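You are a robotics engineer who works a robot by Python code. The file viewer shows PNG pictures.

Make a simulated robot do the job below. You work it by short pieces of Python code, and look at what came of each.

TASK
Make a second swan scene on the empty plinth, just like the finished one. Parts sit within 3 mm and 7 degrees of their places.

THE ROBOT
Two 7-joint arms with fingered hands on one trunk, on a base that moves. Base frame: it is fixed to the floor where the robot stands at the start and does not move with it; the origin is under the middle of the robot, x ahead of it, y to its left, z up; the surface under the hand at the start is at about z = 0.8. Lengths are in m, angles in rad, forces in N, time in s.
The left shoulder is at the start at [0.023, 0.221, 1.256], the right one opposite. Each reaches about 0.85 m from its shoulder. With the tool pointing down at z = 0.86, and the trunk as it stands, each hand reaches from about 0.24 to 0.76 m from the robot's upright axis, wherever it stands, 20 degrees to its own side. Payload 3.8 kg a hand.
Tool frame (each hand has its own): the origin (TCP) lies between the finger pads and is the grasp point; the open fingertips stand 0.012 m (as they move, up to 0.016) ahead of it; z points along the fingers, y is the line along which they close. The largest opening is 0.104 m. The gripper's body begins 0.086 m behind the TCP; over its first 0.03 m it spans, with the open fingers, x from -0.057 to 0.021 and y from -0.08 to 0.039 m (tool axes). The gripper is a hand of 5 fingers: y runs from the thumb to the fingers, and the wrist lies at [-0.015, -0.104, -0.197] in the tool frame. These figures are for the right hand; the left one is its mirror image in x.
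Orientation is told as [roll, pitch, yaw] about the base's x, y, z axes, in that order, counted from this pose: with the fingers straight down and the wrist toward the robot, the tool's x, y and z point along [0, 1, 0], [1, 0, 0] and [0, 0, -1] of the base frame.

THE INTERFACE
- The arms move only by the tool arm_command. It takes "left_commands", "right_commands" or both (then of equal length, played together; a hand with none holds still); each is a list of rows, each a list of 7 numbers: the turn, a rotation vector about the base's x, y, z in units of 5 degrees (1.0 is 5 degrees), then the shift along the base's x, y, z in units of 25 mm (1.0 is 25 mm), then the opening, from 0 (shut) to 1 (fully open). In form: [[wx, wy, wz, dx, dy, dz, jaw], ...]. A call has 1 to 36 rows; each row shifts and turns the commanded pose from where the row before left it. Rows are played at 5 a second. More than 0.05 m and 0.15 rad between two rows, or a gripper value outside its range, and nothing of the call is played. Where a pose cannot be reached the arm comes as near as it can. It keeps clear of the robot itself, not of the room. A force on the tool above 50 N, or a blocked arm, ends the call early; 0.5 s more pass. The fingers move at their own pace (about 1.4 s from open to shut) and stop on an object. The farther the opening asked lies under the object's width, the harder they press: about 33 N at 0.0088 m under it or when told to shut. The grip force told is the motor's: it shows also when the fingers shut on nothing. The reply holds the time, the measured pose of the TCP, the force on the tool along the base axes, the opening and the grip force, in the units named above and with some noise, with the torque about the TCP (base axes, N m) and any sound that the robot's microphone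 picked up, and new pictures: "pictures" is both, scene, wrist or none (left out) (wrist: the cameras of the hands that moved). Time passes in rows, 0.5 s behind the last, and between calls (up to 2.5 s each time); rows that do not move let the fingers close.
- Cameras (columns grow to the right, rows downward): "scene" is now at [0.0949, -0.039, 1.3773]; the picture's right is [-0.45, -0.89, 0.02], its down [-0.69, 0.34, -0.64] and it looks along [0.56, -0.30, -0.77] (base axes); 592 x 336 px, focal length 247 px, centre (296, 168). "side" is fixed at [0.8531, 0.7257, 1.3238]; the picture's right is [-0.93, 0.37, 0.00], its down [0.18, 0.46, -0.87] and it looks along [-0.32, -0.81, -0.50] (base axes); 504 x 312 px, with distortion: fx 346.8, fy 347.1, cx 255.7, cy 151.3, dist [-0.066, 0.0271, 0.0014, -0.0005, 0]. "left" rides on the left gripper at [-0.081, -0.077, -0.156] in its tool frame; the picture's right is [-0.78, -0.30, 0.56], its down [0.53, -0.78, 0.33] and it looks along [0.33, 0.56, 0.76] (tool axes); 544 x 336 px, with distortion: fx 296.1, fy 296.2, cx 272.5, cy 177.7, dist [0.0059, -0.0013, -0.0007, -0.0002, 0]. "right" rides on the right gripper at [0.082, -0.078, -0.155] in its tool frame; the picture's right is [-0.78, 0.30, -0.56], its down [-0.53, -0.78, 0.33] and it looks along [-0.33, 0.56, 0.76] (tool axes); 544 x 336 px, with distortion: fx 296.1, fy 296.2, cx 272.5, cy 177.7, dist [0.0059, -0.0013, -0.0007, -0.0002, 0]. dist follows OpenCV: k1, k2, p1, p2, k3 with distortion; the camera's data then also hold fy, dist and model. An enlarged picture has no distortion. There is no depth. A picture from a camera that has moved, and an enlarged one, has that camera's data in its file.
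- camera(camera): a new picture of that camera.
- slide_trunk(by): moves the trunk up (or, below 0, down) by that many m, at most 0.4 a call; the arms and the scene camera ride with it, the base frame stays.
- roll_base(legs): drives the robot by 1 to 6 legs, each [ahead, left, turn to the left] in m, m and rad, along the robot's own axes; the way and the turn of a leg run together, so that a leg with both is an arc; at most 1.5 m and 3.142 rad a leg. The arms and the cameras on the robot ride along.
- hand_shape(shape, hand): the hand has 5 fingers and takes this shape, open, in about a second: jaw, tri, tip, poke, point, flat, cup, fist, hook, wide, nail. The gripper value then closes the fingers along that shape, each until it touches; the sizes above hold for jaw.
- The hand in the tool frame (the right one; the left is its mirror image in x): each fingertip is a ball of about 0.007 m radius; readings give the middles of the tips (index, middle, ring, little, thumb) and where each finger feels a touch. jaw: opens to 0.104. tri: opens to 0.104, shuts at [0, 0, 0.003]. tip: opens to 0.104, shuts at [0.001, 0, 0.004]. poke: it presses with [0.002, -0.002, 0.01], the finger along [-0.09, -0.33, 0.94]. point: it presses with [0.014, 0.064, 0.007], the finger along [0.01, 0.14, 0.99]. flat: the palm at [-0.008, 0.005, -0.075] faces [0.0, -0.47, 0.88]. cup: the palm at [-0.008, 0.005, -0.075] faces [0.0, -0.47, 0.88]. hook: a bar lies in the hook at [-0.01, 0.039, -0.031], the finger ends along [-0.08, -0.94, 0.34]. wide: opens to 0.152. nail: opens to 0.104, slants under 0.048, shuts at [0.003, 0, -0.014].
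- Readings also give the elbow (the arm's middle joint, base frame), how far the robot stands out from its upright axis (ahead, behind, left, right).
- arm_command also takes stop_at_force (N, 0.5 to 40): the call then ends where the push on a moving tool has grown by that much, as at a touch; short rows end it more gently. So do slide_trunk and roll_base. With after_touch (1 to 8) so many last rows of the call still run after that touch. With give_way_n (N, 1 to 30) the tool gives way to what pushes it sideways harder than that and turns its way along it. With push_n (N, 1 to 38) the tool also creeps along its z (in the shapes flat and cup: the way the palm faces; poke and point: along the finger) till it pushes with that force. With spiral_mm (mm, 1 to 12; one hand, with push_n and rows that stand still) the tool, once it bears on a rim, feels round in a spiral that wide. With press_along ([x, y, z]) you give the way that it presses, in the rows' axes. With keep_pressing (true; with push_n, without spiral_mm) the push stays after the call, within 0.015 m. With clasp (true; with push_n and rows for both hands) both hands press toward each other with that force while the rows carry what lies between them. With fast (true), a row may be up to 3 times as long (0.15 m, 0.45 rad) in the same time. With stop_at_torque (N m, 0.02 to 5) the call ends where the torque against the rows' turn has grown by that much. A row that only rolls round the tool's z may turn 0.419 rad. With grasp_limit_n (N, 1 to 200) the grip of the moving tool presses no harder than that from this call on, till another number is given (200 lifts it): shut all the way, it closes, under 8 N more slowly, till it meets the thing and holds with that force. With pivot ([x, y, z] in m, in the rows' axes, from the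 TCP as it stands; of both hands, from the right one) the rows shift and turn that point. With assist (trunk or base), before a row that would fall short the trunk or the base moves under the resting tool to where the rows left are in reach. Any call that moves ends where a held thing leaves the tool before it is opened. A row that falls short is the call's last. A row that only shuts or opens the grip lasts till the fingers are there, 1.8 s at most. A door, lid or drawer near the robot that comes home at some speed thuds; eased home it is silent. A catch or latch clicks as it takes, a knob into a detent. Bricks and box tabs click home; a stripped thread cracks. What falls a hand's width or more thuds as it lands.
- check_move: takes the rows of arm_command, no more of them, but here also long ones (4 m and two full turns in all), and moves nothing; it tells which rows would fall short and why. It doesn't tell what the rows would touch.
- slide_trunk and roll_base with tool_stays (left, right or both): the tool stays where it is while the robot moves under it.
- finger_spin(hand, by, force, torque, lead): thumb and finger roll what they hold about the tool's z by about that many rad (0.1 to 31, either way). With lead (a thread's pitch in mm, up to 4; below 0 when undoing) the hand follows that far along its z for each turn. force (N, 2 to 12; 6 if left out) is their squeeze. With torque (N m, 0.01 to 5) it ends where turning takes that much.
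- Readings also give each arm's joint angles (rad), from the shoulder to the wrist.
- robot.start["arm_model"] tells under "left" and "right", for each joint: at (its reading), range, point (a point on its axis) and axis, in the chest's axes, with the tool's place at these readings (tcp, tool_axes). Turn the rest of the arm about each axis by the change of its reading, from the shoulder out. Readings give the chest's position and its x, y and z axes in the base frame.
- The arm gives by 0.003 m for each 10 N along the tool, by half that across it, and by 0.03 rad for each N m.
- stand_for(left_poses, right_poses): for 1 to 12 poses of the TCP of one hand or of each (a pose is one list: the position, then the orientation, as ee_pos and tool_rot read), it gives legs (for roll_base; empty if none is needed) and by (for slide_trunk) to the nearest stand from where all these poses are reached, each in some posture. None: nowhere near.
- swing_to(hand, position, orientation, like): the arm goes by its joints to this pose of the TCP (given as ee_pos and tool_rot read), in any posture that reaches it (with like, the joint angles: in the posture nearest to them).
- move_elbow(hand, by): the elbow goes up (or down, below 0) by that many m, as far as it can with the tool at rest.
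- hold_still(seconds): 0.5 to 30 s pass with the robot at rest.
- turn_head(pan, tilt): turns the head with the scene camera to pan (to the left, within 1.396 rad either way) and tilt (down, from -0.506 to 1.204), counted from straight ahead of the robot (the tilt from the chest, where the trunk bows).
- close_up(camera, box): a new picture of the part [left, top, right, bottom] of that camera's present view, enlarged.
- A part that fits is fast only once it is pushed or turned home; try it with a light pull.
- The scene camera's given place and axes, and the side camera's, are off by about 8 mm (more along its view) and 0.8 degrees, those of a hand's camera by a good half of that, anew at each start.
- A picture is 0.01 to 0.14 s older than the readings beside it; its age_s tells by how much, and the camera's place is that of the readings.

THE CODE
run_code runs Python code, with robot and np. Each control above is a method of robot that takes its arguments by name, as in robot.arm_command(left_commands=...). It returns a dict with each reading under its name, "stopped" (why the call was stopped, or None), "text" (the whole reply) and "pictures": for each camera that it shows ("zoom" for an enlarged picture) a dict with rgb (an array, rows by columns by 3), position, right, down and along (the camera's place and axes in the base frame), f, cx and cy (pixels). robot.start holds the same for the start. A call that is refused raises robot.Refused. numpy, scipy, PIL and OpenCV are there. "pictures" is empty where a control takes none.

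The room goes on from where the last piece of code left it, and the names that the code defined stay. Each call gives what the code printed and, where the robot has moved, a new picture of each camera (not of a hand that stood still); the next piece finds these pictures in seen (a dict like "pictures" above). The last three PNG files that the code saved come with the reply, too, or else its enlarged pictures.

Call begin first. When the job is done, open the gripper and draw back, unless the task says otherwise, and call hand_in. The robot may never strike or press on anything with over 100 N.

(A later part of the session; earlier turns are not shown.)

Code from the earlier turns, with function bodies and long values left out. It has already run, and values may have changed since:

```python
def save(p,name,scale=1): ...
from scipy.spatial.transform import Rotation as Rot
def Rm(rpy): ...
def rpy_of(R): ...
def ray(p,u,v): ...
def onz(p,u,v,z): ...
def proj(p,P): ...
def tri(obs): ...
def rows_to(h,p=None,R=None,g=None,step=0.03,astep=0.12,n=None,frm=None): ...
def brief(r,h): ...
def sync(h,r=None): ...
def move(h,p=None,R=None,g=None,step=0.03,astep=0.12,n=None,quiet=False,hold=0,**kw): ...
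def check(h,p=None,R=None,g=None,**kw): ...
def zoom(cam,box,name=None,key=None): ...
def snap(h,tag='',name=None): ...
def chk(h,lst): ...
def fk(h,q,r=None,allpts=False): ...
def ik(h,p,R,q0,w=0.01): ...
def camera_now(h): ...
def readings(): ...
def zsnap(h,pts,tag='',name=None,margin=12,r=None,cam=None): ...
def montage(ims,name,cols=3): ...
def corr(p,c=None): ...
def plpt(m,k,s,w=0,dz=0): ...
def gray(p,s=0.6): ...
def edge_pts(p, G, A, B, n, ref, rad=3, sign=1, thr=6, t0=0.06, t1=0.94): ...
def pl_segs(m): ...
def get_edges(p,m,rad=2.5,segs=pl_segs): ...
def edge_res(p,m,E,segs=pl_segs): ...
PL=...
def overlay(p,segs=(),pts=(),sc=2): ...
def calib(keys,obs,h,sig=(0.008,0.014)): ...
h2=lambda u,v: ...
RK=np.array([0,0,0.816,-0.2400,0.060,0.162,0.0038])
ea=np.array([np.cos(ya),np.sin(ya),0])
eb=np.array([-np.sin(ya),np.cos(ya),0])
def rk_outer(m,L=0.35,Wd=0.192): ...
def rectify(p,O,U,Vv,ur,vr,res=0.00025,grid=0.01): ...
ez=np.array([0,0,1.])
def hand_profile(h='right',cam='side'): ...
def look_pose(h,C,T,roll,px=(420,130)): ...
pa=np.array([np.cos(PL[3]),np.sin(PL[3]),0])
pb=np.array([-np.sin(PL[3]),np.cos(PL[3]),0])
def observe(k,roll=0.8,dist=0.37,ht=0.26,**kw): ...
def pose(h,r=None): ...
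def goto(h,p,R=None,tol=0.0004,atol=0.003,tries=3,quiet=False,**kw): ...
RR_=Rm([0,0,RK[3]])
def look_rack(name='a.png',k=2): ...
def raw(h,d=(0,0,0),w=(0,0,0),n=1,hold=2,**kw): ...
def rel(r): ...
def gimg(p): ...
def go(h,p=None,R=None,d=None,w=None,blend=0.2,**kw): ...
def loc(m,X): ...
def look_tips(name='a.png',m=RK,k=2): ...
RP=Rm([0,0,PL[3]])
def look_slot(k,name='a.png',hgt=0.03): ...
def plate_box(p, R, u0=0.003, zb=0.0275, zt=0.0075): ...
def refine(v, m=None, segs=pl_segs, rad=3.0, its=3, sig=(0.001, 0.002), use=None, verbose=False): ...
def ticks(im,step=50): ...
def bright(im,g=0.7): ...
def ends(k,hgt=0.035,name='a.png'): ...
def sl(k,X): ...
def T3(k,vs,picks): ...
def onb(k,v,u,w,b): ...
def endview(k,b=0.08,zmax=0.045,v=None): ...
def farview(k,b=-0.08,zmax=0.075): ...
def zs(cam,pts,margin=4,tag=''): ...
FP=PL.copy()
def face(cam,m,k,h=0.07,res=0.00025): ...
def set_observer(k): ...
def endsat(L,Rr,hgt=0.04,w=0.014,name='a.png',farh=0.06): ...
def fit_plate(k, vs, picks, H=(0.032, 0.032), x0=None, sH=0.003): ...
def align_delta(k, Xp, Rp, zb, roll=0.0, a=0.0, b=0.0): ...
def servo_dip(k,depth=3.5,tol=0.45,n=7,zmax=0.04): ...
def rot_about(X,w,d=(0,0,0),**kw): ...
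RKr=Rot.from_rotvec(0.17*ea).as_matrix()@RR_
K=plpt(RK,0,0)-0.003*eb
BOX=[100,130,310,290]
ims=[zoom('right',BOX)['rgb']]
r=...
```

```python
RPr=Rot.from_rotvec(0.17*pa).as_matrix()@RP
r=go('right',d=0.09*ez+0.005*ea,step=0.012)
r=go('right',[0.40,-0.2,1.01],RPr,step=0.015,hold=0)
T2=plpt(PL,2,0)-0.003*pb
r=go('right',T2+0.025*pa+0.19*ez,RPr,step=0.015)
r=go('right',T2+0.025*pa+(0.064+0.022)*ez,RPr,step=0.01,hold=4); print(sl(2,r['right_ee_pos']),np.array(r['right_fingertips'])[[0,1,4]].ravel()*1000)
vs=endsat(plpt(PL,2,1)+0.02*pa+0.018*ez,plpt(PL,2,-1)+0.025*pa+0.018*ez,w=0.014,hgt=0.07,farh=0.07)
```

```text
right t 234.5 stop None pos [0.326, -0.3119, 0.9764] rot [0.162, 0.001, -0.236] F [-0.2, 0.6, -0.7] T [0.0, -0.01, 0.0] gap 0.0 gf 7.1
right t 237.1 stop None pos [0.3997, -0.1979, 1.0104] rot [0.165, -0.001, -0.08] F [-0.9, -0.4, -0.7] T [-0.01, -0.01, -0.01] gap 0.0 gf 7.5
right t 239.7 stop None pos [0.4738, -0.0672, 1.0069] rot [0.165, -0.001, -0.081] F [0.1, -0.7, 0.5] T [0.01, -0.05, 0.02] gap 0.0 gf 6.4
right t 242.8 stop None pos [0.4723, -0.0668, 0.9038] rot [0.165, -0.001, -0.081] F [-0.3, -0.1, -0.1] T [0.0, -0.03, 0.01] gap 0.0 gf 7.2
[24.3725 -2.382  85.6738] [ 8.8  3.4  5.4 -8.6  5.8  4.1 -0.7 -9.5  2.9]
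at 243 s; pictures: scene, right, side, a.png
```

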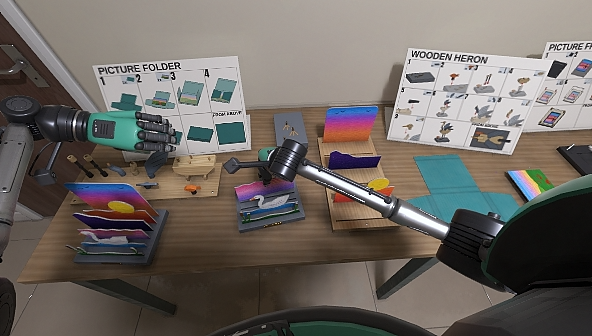

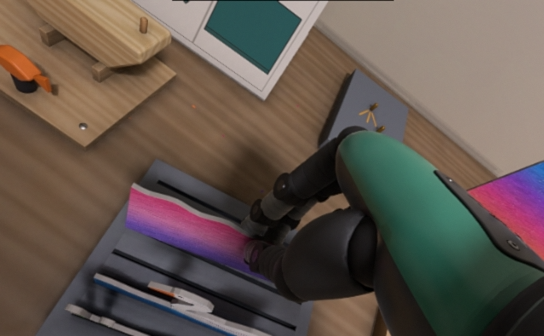

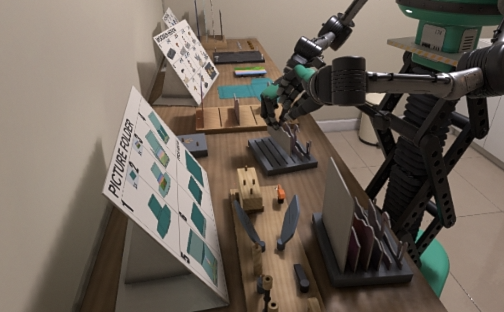

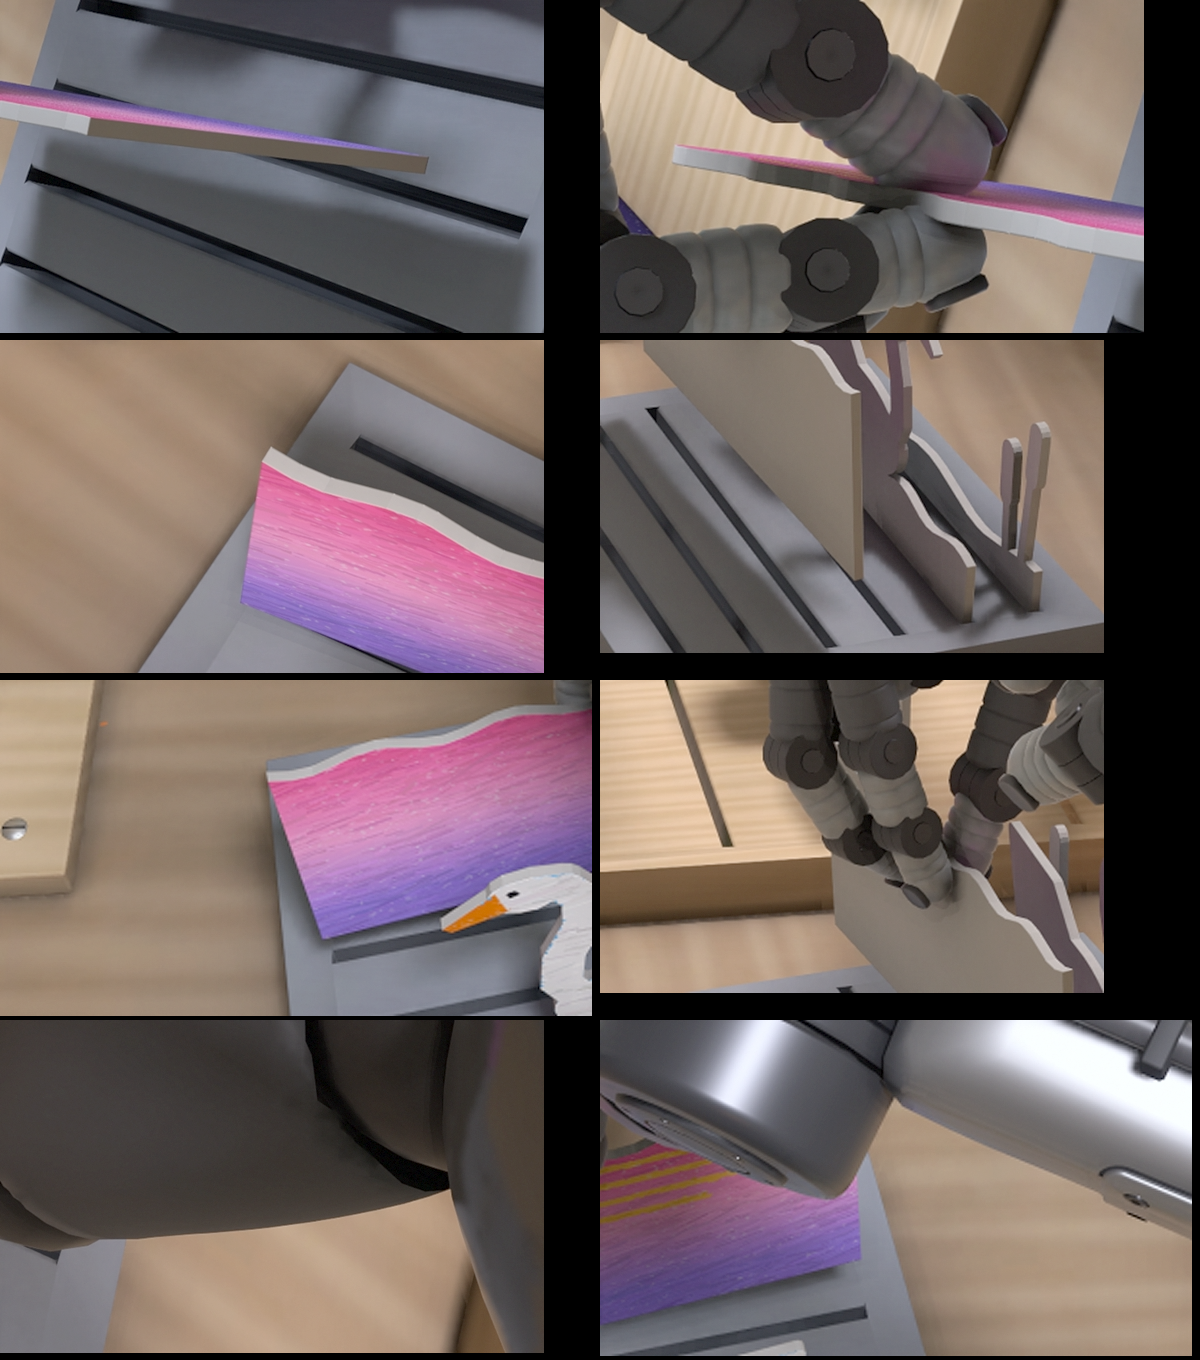

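```python
Xp,Rp=fit_plate(2,vs,[(0,'nbf',429,157),(0,'nbk',425,174),(0,'ntf',91,118),(0,'ntk',88,134),(1,'ftf',75,147),(1,'ftk',72,163),(2,'nbf',241,263),(2,'ntf',263,121),(2,'ntk',270,108),(3,'nbf',263,239),(3,'ntf',260,53),(4,'nbf',324,259),(4,'ntf',268,101),(3,'fbk',44,12),(5,'fbk',236,248),(7,'fbf',261,239)],H=(0.062,0.063))
d,w=align_delta(2,Xp,Rp,0.016,roll=-0.035,a=0.004); print(d*1000,w,rpy_of(Rot.from_rotvec(w).as_matrix()@pose('right')[1]))
p,R=pose('right'); print('TCP in plate frame',Rp.T@(p-Xp)*1000)
```

```text
bottom centre mm [19.7  0.9 22.5] roll(a),lean(b),yaw deg [-0.73  4.09  3.45] H [63.4 63.1] res [0.1 0.1 0.1 0.4 0.3 0.1 0.9 0.7 0.9 0.3 0.3 1.1 1.2 0.5 0.8 1.1]
 near bottom [14.8 80.7 21.7]  far bottom [ 24.5 -78.9  23.3]
[-20.3054   1.9745  -6.2629] [-0.0279 -0.0705 -0.059 ] [ 0.145  -0.0741 -0.1393]
TCP in plate frame [-0.0253 -4.2256 63.3018]
at 243 s; pictures: none, as the robot has not moved
```

```python
r=go('right',d=d,w=w,step=0.003,astep=0.015,hold=3,blend=0,stop_at_force=2.5); print(sl(2,r['right_ee_pos']),np.array(r['right_fingertips'])[[0,1,4]].ravel()*1000)
print(endview(2,zmax=0.06)[0])
def thumb_look(name='b.png'):
    p,R=pose('right'); pts=[p+R@np.array([x,y,z]) for x in(-0.03,0.03) for y in(-0.045,0.01) for z in(-0.045,0.03)]
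    vs=[zs(c,pts,2) for c in('right','left','side','scene')]
    montage([np.pad(bright(v['rgb'],0.6),((0,340-v['rgb'].shape[0]),(0,600-v['rgb'].shape[1]),(0,0))) for v in vs],name,2); return vs
tv=thumb_look()
vs=endsat(plpt(PL,2,1)+0.004*pa+0.012*ez,plpt(PL,2,-1)+0.004*pa+0.016*ez,w=0.01,hgt=0.07,farh=0.07)
```

```text
right t 245.2 stop None pos [0.4532, -0.066, 0.8985] rot [0.146, -0.071, -0.135] F [-0.1, 0.0, 0.3] T [0.03, 0.01, 0.0] gap 0.0 gf 7.6
[ 5.2687 -3.0841 80.3738] [ 9.3  4.4  4.9 -8.6  5.8  4.1  0.3 -8.6  3.4]
{'zb': np.float64(13.2), 'a': np.float64(5.18), 'lean': np.float64(0.3), 'n': 44}
at 245 s; pictures: scene, right, side, b.png, a.png
```

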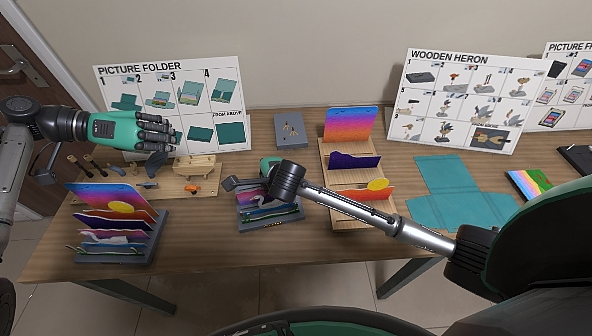

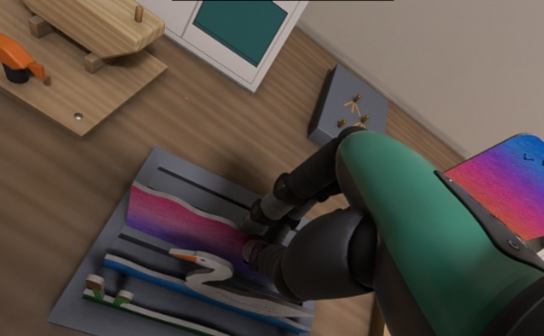

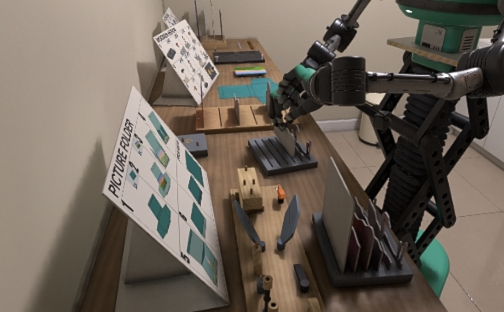

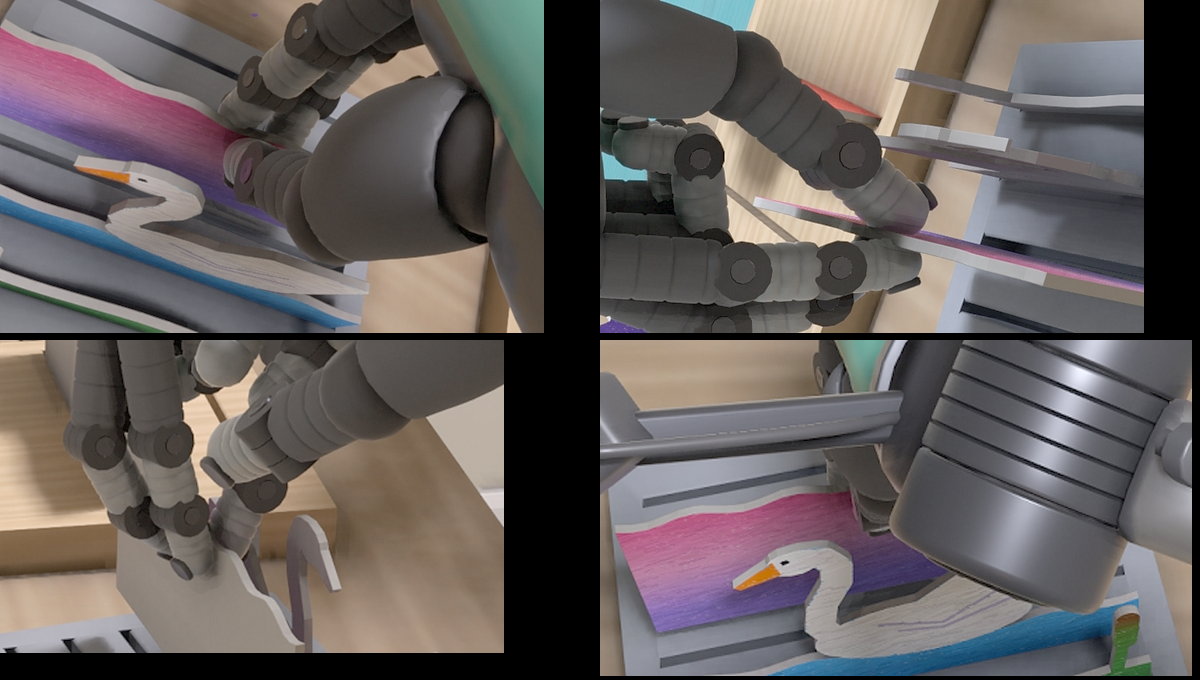

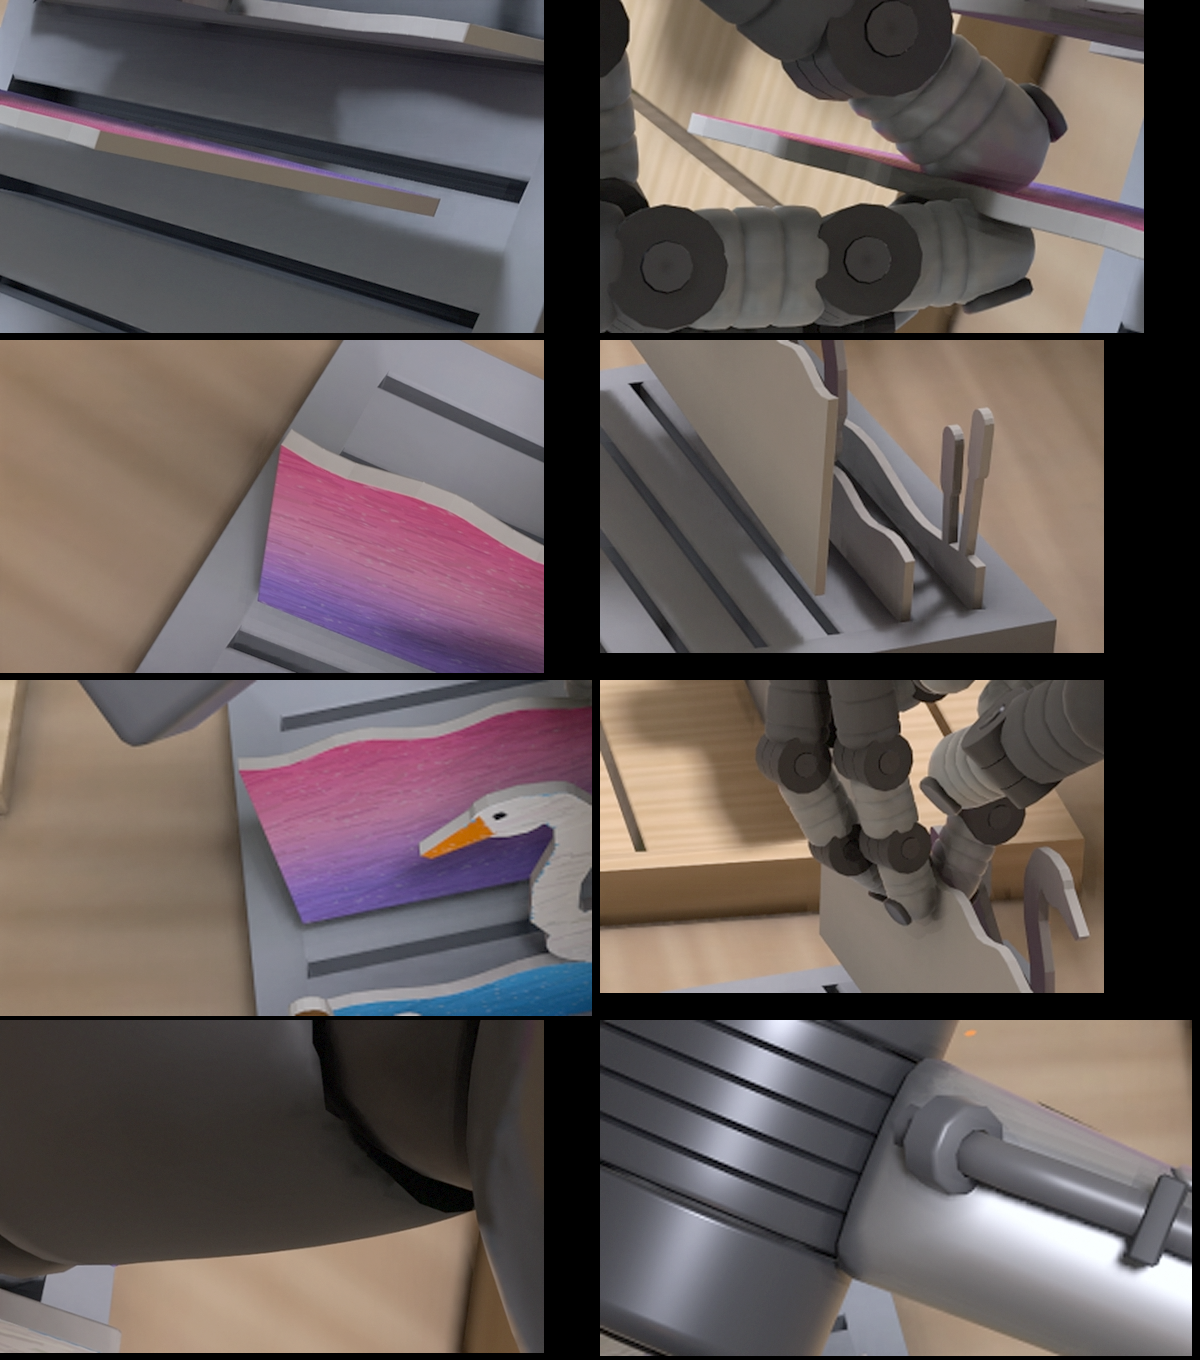

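```python
print('thumb IP left face',T3(2,tv,[(0,242,168),(1,252,156),(2,265,153)]))
print('swan eye',T3(2,tv,[(0,142,181),(3,184,222)]))
Xp,Rp=fit_plate(2,vs,[(0,'nbf',440,200),(0,'nbk',435,216),(0,'ntf',101,132),(0,'ntk',95,150),(1,'ftf',94,115),(1,'ftk',90,132),(2,'nbf',258,260),(2,'ntf',281,105),(2,'ntk',289,90),(3,'nbf',225,254),(3,'ntf',238,59),(4,'nbf',302,243),(4,'ntf',240,90),(5,'fbk',220,251)],H=(0.0634,0.063))
```

```text
thumb IP left face (array([-13.9,   7.6,  91.9]), array([0.1, 0.4, 0.5]))
swan eye (array([-24.8,  30.5,  86.4]), array([0.3, 0.3]))
bottom centre mm [ 3.7 -0.8 15.2] roll(a),lean(b),yaw deg [-1.89  0.39 -1.08] H [62.8 62.9] res [0.4 0.5 0.1 0.1 0.3 0.1 0.3 0.2 0.4 0.5 0.5 0.8 0.9 0.6]
 near bottom [ 5.2 79.1 12.6]  far bottom [  2.2 -80.8  17.9]
at 245 s; pictures: none, as the robot has not moved
```

```python
d,w=align_delta(2,Xp,Rp,0.006,roll=-0.033,a=0.0003,b=-0.0002); print(d*1000,w)
r=go('right',d=d,w=w,step=0.0015,hold=3,blend=0,stop_at_force=2.0)
print(endview(2,zmax=0.05)[0])
vs=endsat(plpt(PL,2,1),plpt(PL,2,-1),w=0.008,hgt=0.066,farh=0.072)
```

```text
[-3.6813  0.9365 -9.2277] [-0.0005 -0.0064  0.0189]
right t 247.4 stop None pos [0.4487, -0.0656, 0.8881] rot [0.142, -0.08, -0.119] F [-0.4, -0.2, -0.3] T [0.02, -0.02, 0.04] gap 0.0 gf 7.7
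{'zb': np.float64(4.7), 'a': np.float64(-0.96), 'lean': np.float64(0.8), 'n': 44}
at 247 s; pictures: scene, right, side, a.png
```

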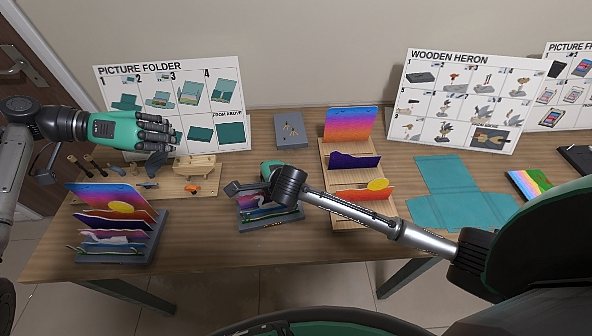

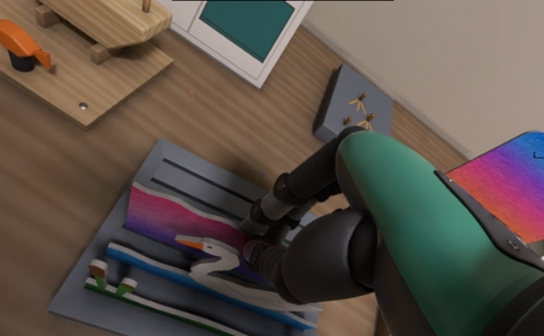

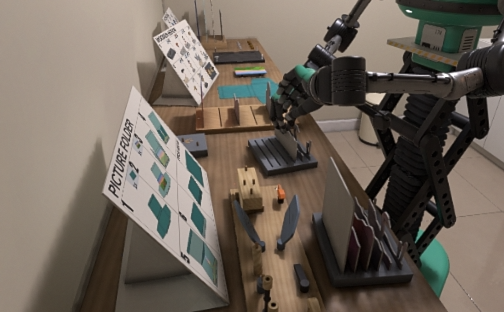

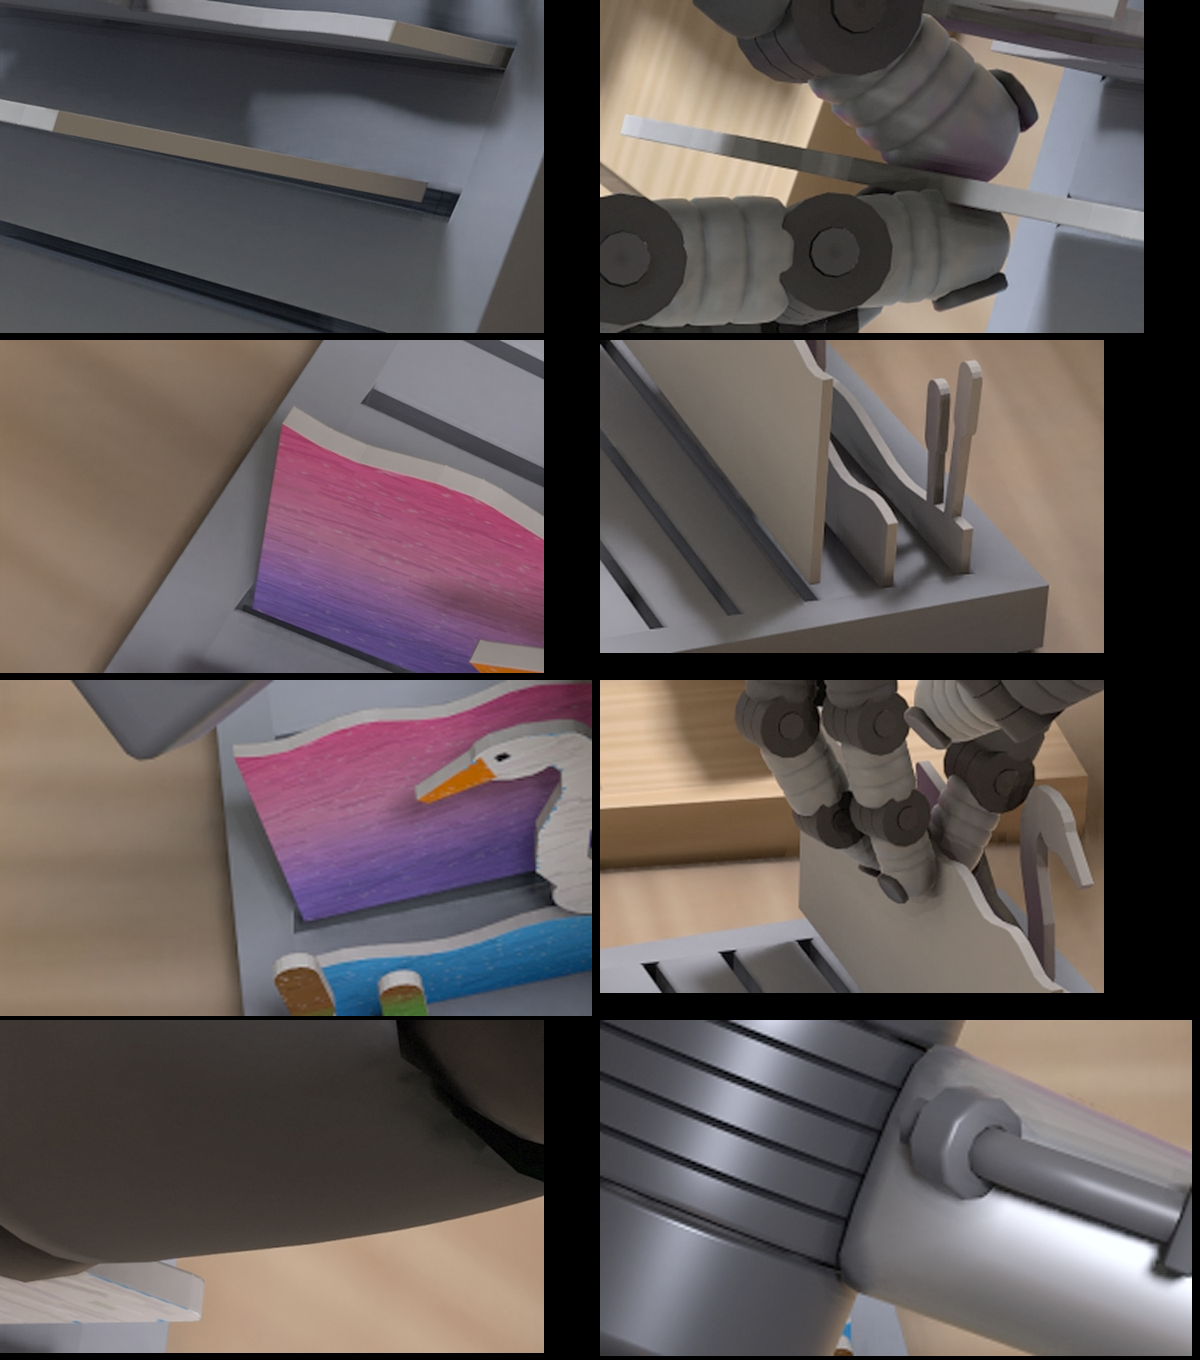

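```python
Xp,Rp=fit_plate(2,vs,[(0,'nbf',428,183),(0,'nbk',423,202),(0,'ntf',58,111),(0,'ntk',52,132),(1,'ftf',25,116),(1,'ftk',21,135),(2,'nbf',252,268),(2,'ntf',284,83),(2,'ntk',293,67),(3,'nbf',220,242),(3,'ntf',232,39),(4,'nbf',303,241),(4,'ntf',236,77),(5,'fbk',199,230)],H=(0.0628,0.063))
```

```text
bottom centre mm [-0.5 -1.   6.1] roll(a),lean(b),yaw deg [-1.81  0.98  0.28] H [63. 64.] res [0.2 0.4 0.2 0.2 0.2 0.1 0.2 0.2 0.4 0.4 0.3 0.8 0.9 0.3]
 near bottom [-0.9 78.9  3.6]  far bottom [ -0.1 -81.    8.7]
at 247 s; pictures: none, as the robot has not moved
```

```python
r=go('right',d=0.0011*pb+0.0006*pa,n=1,blend=0)
servo_dip(2,depth=2.5)
vs=endsat(plpt(PL,2,1),plpt(PL,2,-1),w=0.008,hgt=0.062,farh=0.072)
```

```text
right t 248.1 stop None pos [0.4493, -0.0638, 0.8879] rot [0.142, -0.08, -0.119] F [0.3, 0.2, -0.2] T [-0.01, 0.04, -0.04] gap 0.0 gf 7.5
{'zb': np.float64(3.2), 'a': np.float64(0.73), 'lean': np.float64(0.9), 'n': 44}
{'zb': np.float64(2.7), 'a': np.float64(-0.19), 'lean': np.float64(0.6), 'n': 44}
right t 250.6 stop None pos [0.4482, -0.0629, 0.883] rot [0.142, -0.08, -0.119] F [-0.5, -0.1, 0.0] T [0.0, 0.01, 0.04] gap 0.0 gf 7.4
dipped {'zb': np.float64(-1.3), 'a': np.float64(-0.54), 'lean': np.float64(0.4), 'n': 44}
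at 251 s; pictures: scene, right, side, b.png, a.png
```

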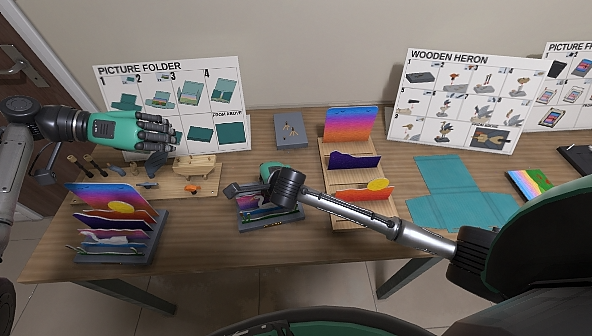

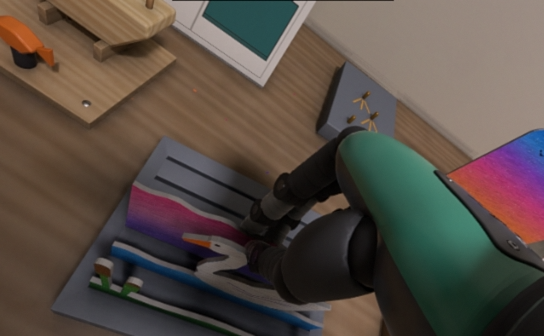

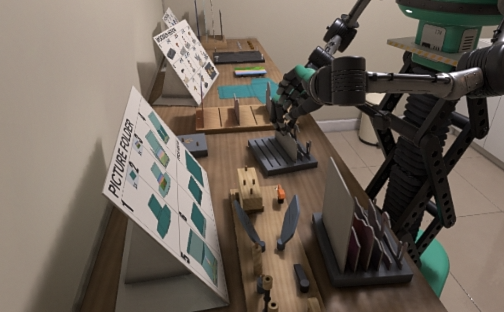

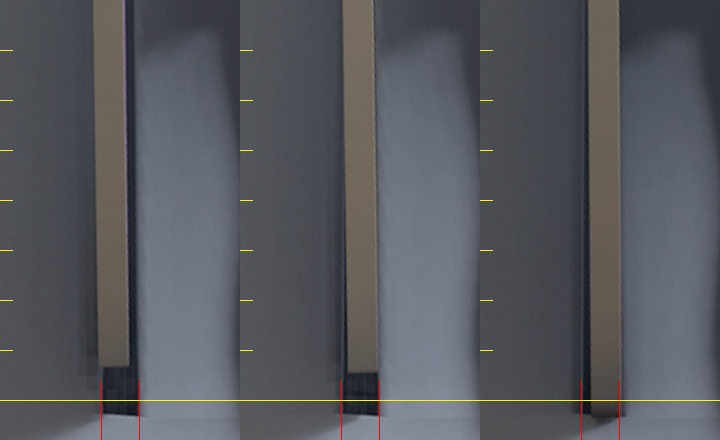

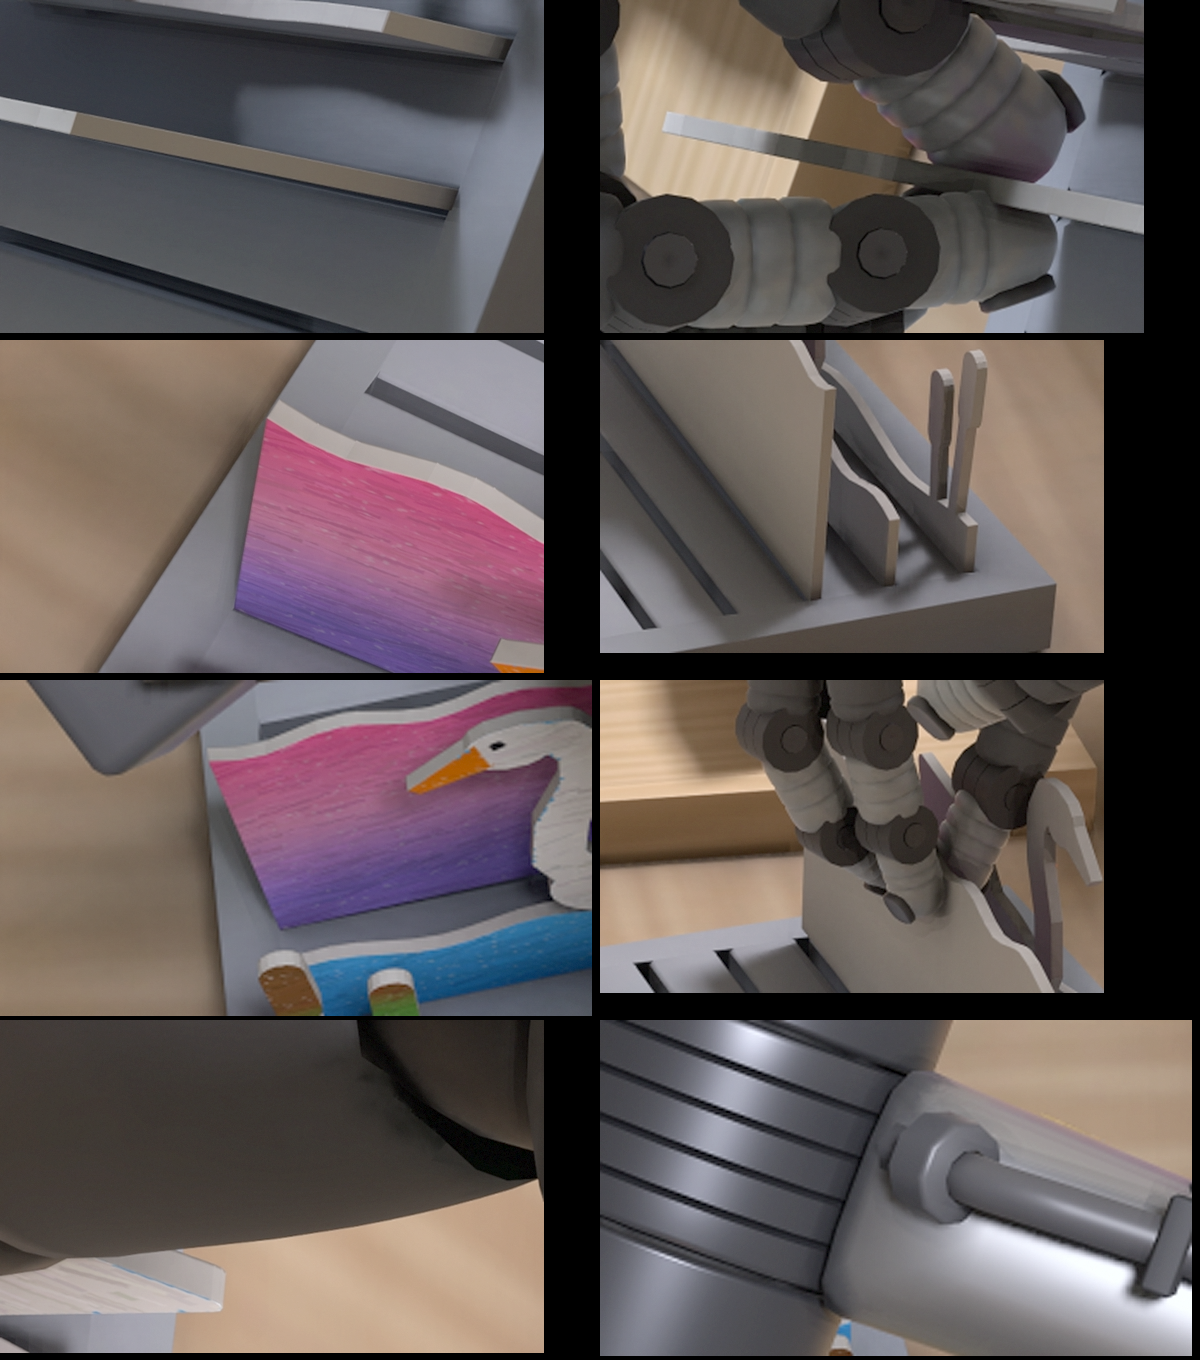

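```python
Xp,Rp=fit_plate(2,vs,[(0,'ntf',78,113),(0,'ntk',72,135),(1,'ftf',67,113),(1,'ftk',63,131),(2,'ntf',267,78),(2,'ntk',277,60),(3,'ntf',235,51),(4,'ntf',211,82),(5,'fbk',202,246)],H=(0.063,0.0635),sH=0.0003)
print(T3(2,vs,[(0,78,113),(2,267,78),(4,211,82)]),T3(2,vs,[(2,234,269),(4,281,249),(0,458,188)]))
```

```text
bottom centre mm [-1.3  1.3  1.4] roll(a),lean(b),yaw deg [-1.78  1.31 -0.02] H [63.  63.4] res [0.2 0.2 0.2 0.2 0.3 0.4 0.4 1.  0.2]
 near bottom [-1.4 81.3 -1.1]  far bottom [ -1.3 -78.6   3.9]
(array([-1.3, 83. , 61.9]), array([0.4, 0.5, 0.7])) (array([-2.2, 81.1, -0.3]), array([0.5, 0.6, 0.2]))
at 251 s; pictures: none, as the robot has not moved
```

```python
r=go('right',d=-0.0011*pb+0.0003*pa,n=1,blend=0)
r=go('right',d=-0.002*ez,n=2,blend=0,stop_at_force=2.0)
if not r['stopped']: r=rot_about(plpt(PL,2,0),0.028*pa,-0.003*ez,n=4,stop_at_force=2.0)
print(sl(2,r['right_ee_pos']))
vs=endsat(plpt(PL,2,1),plpt(PL,2,-1),w=0.008,hgt=0.062,farh=0.072)
```

```text
right t 251.3 stop None pos [0.4501, -0.0637, 0.8835] rot [0.142, -0.08, -0.119] F [1.0, 0.4, 0.3] T [0.02, -0.02, 0.0] gap 0.0 gf 6.8
right t 252.6 stop None pos [0.4497, -0.065, 0.8818] rot [0.142, -0.08, -0.119] F [0.2, -0.1, 0.0] T [0.01, 0.01, -0.02] gap 0.0 gf 6.9
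right t 254.0 stop None pos [0.4499, -0.0667, 0.8784] rot [0.173, -0.076, -0.121] F [0.3, 0.6, -0.6] T [0.0, -0.02, -0.01] gap 0.0 gf 7.1
[ 2.0338 -4.0411 60.2738]
at 254 s; pictures: scene, right, side, a.png
```

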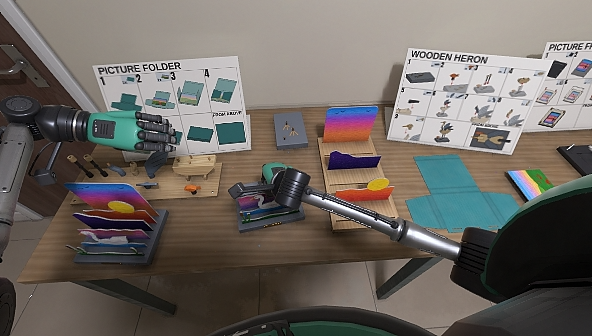

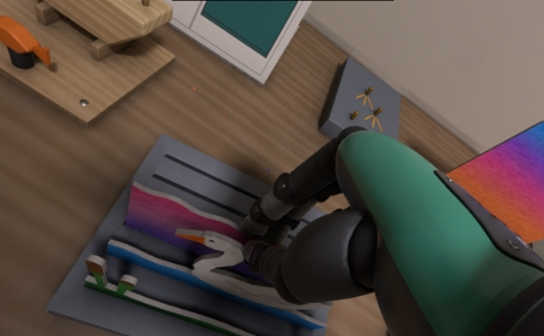

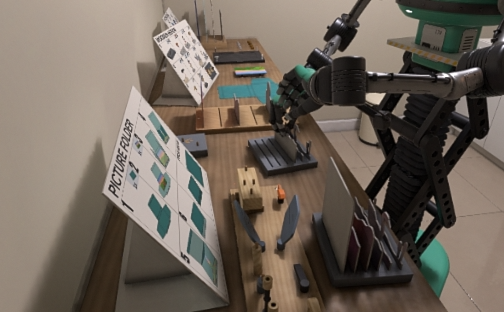

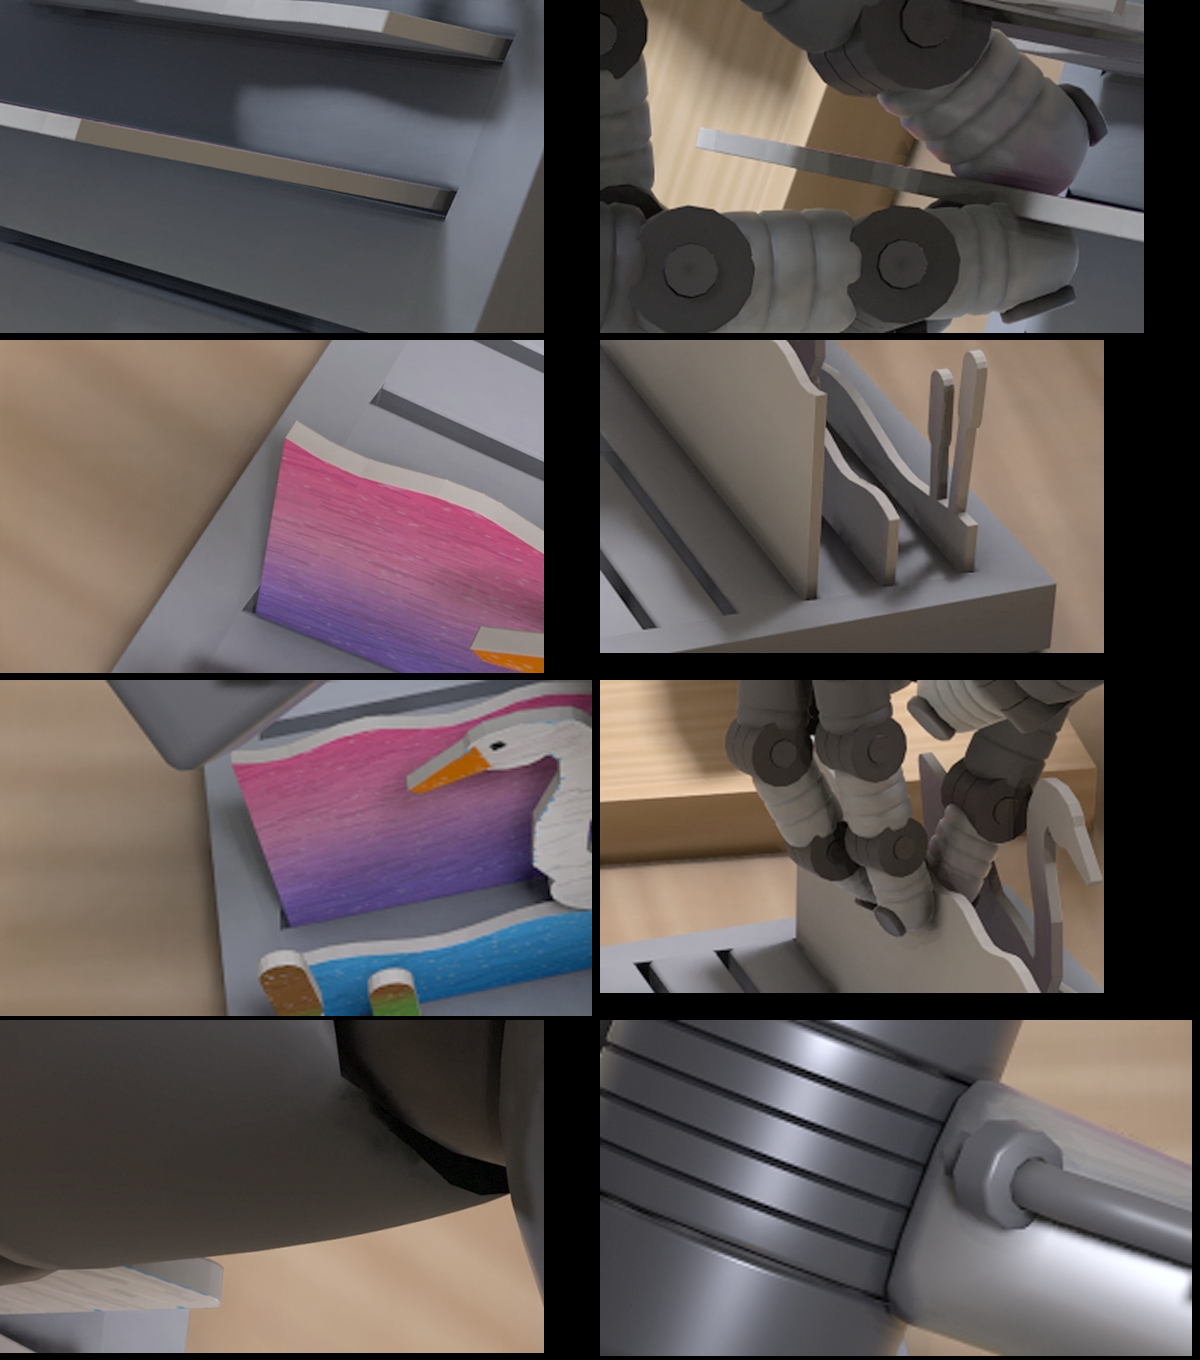

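```python
r=go('right',d=-0.0105*ez+0.0003*pb,step=0.0008,stop_at_force=2.0,blend=0)
print(sl(2,r['right_ee_pos']),r.get('right_touch'))
tv=thumb_look()
vs=endsat(plpt(PL,2,1),plpt(PL,2,-1),w=0.008,hgt=0.062,farh=0.072)
```

```text
right t 257.6 stop None pos [0.4502, -0.0675, 0.8685] rot [0.172, -0.076, -0.121] F [-1.0, -0.4, -0.2] T [0.0, -0.01, -0.01] gap 0.0 gf 6.8
[ 2.3957 -4.815  50.3738] [[0.0088, -0.0004, 0.0039], [-0.0079, -0.0006, 0.002], None, None, [0.0011, -0.0033, 0.0035]]
at 258 s; pictures: scene, right, side, b.png, a.png
```

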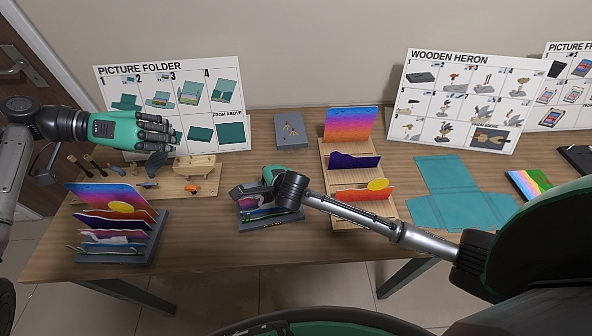

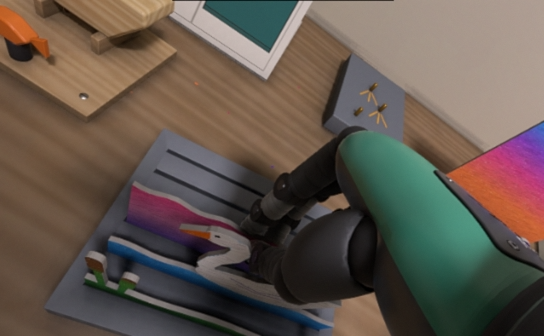

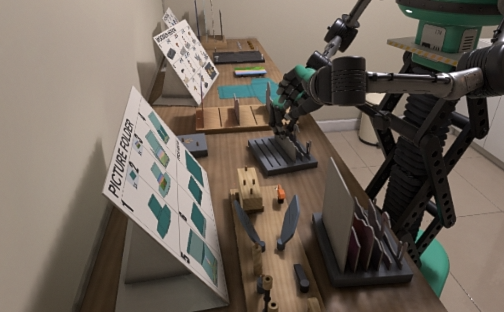

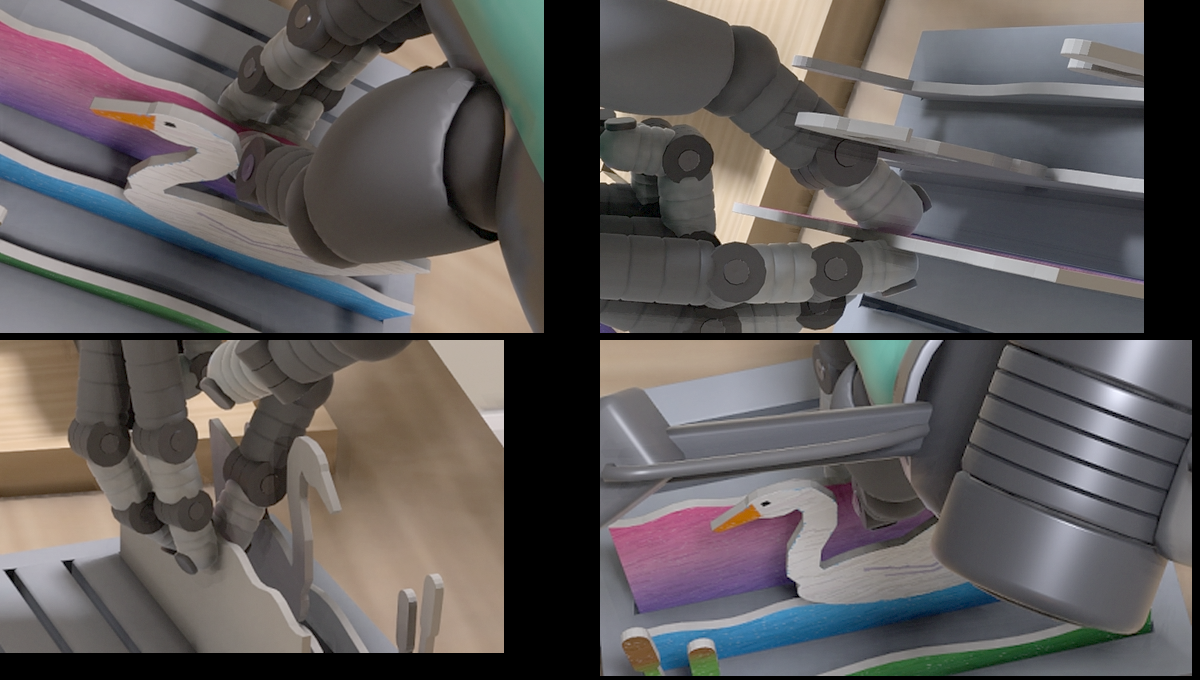

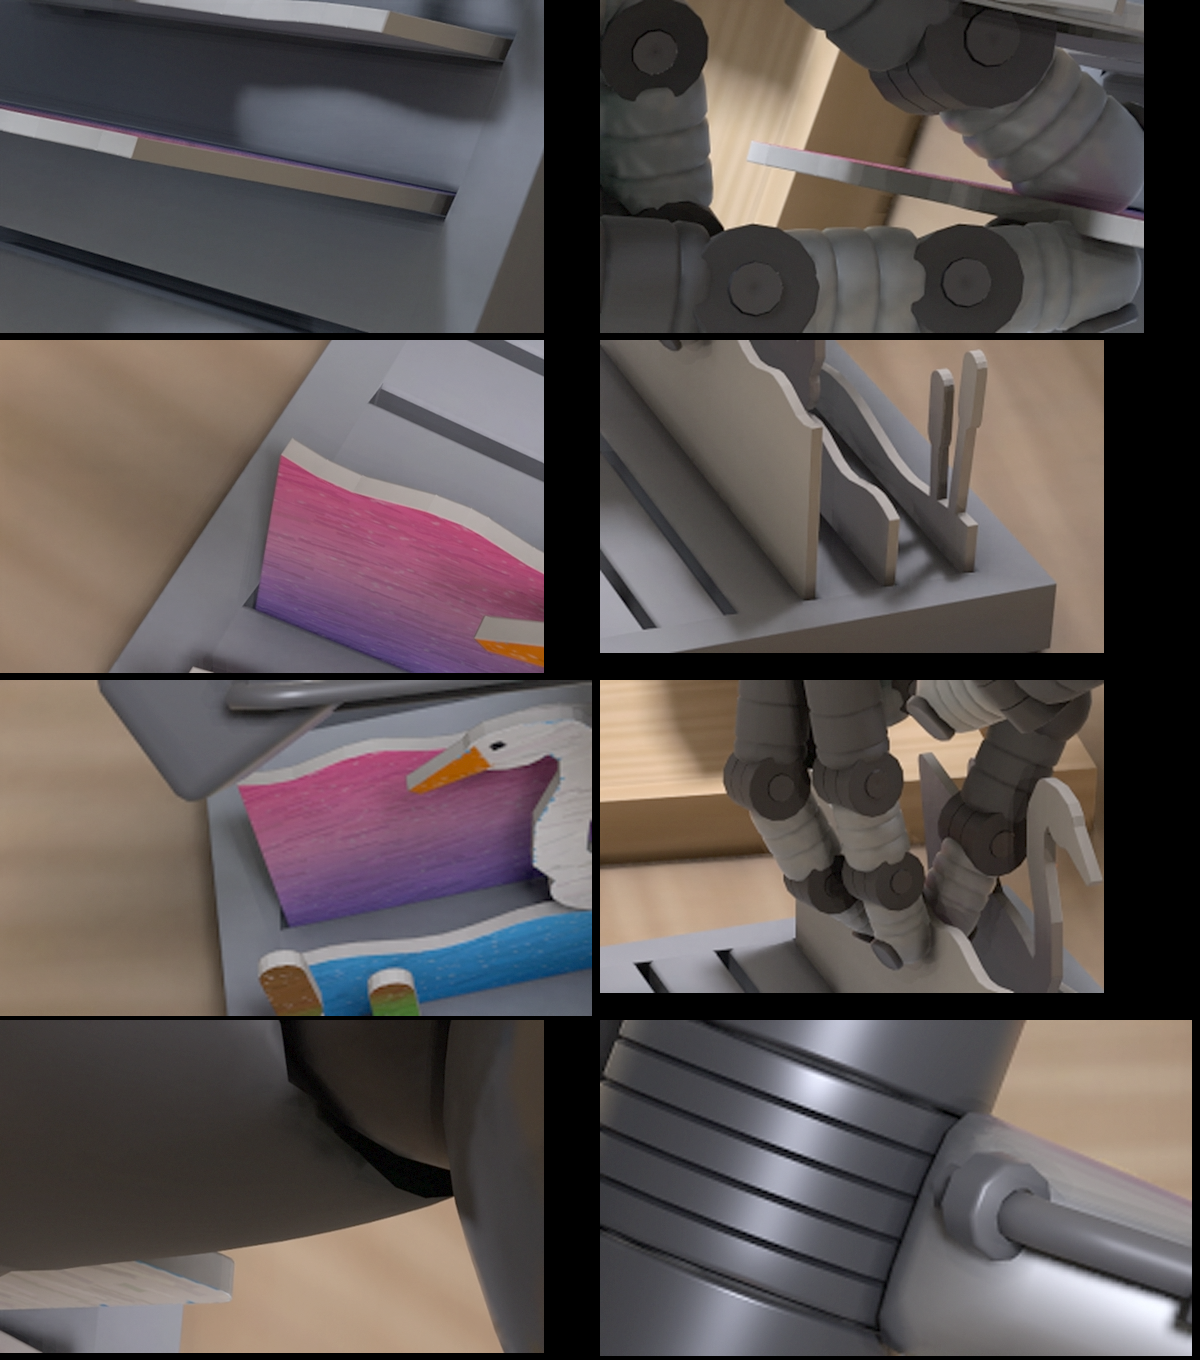

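```python
print(T3(2,vs,[(0,138,138),(2,281,116),(4,240,107)]),onb(2,vs[1],152,144,-0.0805))
r=go('right',d=-0.002*ez,step=0.0005,stop_at_force=2.0,blend=0)
print(sl(2,r['right_ee_pos']),r.get('right_touch'))
vs=endsat(plpt(PL,2,1),plpt(PL,2,-1),w=0.008,hgt=0.062,farh=0.072)
```

```text
(array([ 0.3, 80. , 49.8]), array([0.4, 0.6, 0.6])) [  0.6  -80.5   51.27]
right t 259.0 stop stopped in row 4 (right hand): the force on the tool changed by as much as was asked; the commanded pose now lies on the row's line, as far along as the tool got pos [0.4513, -0.0666, 0.8677] rot [0.173, -0.076, -0.121] F [0.6, -0.6, 0.5] T [0.02, 0.0, 0.0] gap 0.0 gf 6.9
[ 3.4216 -3.8314 49.5738] [[0.0084, 0.0003, 0.0041], [-0.008, 0.0003, 0.0032], None, None, [0.001, -0.0032, 0.0035]]
at 259 s; pictures: scene, side, a.png
```

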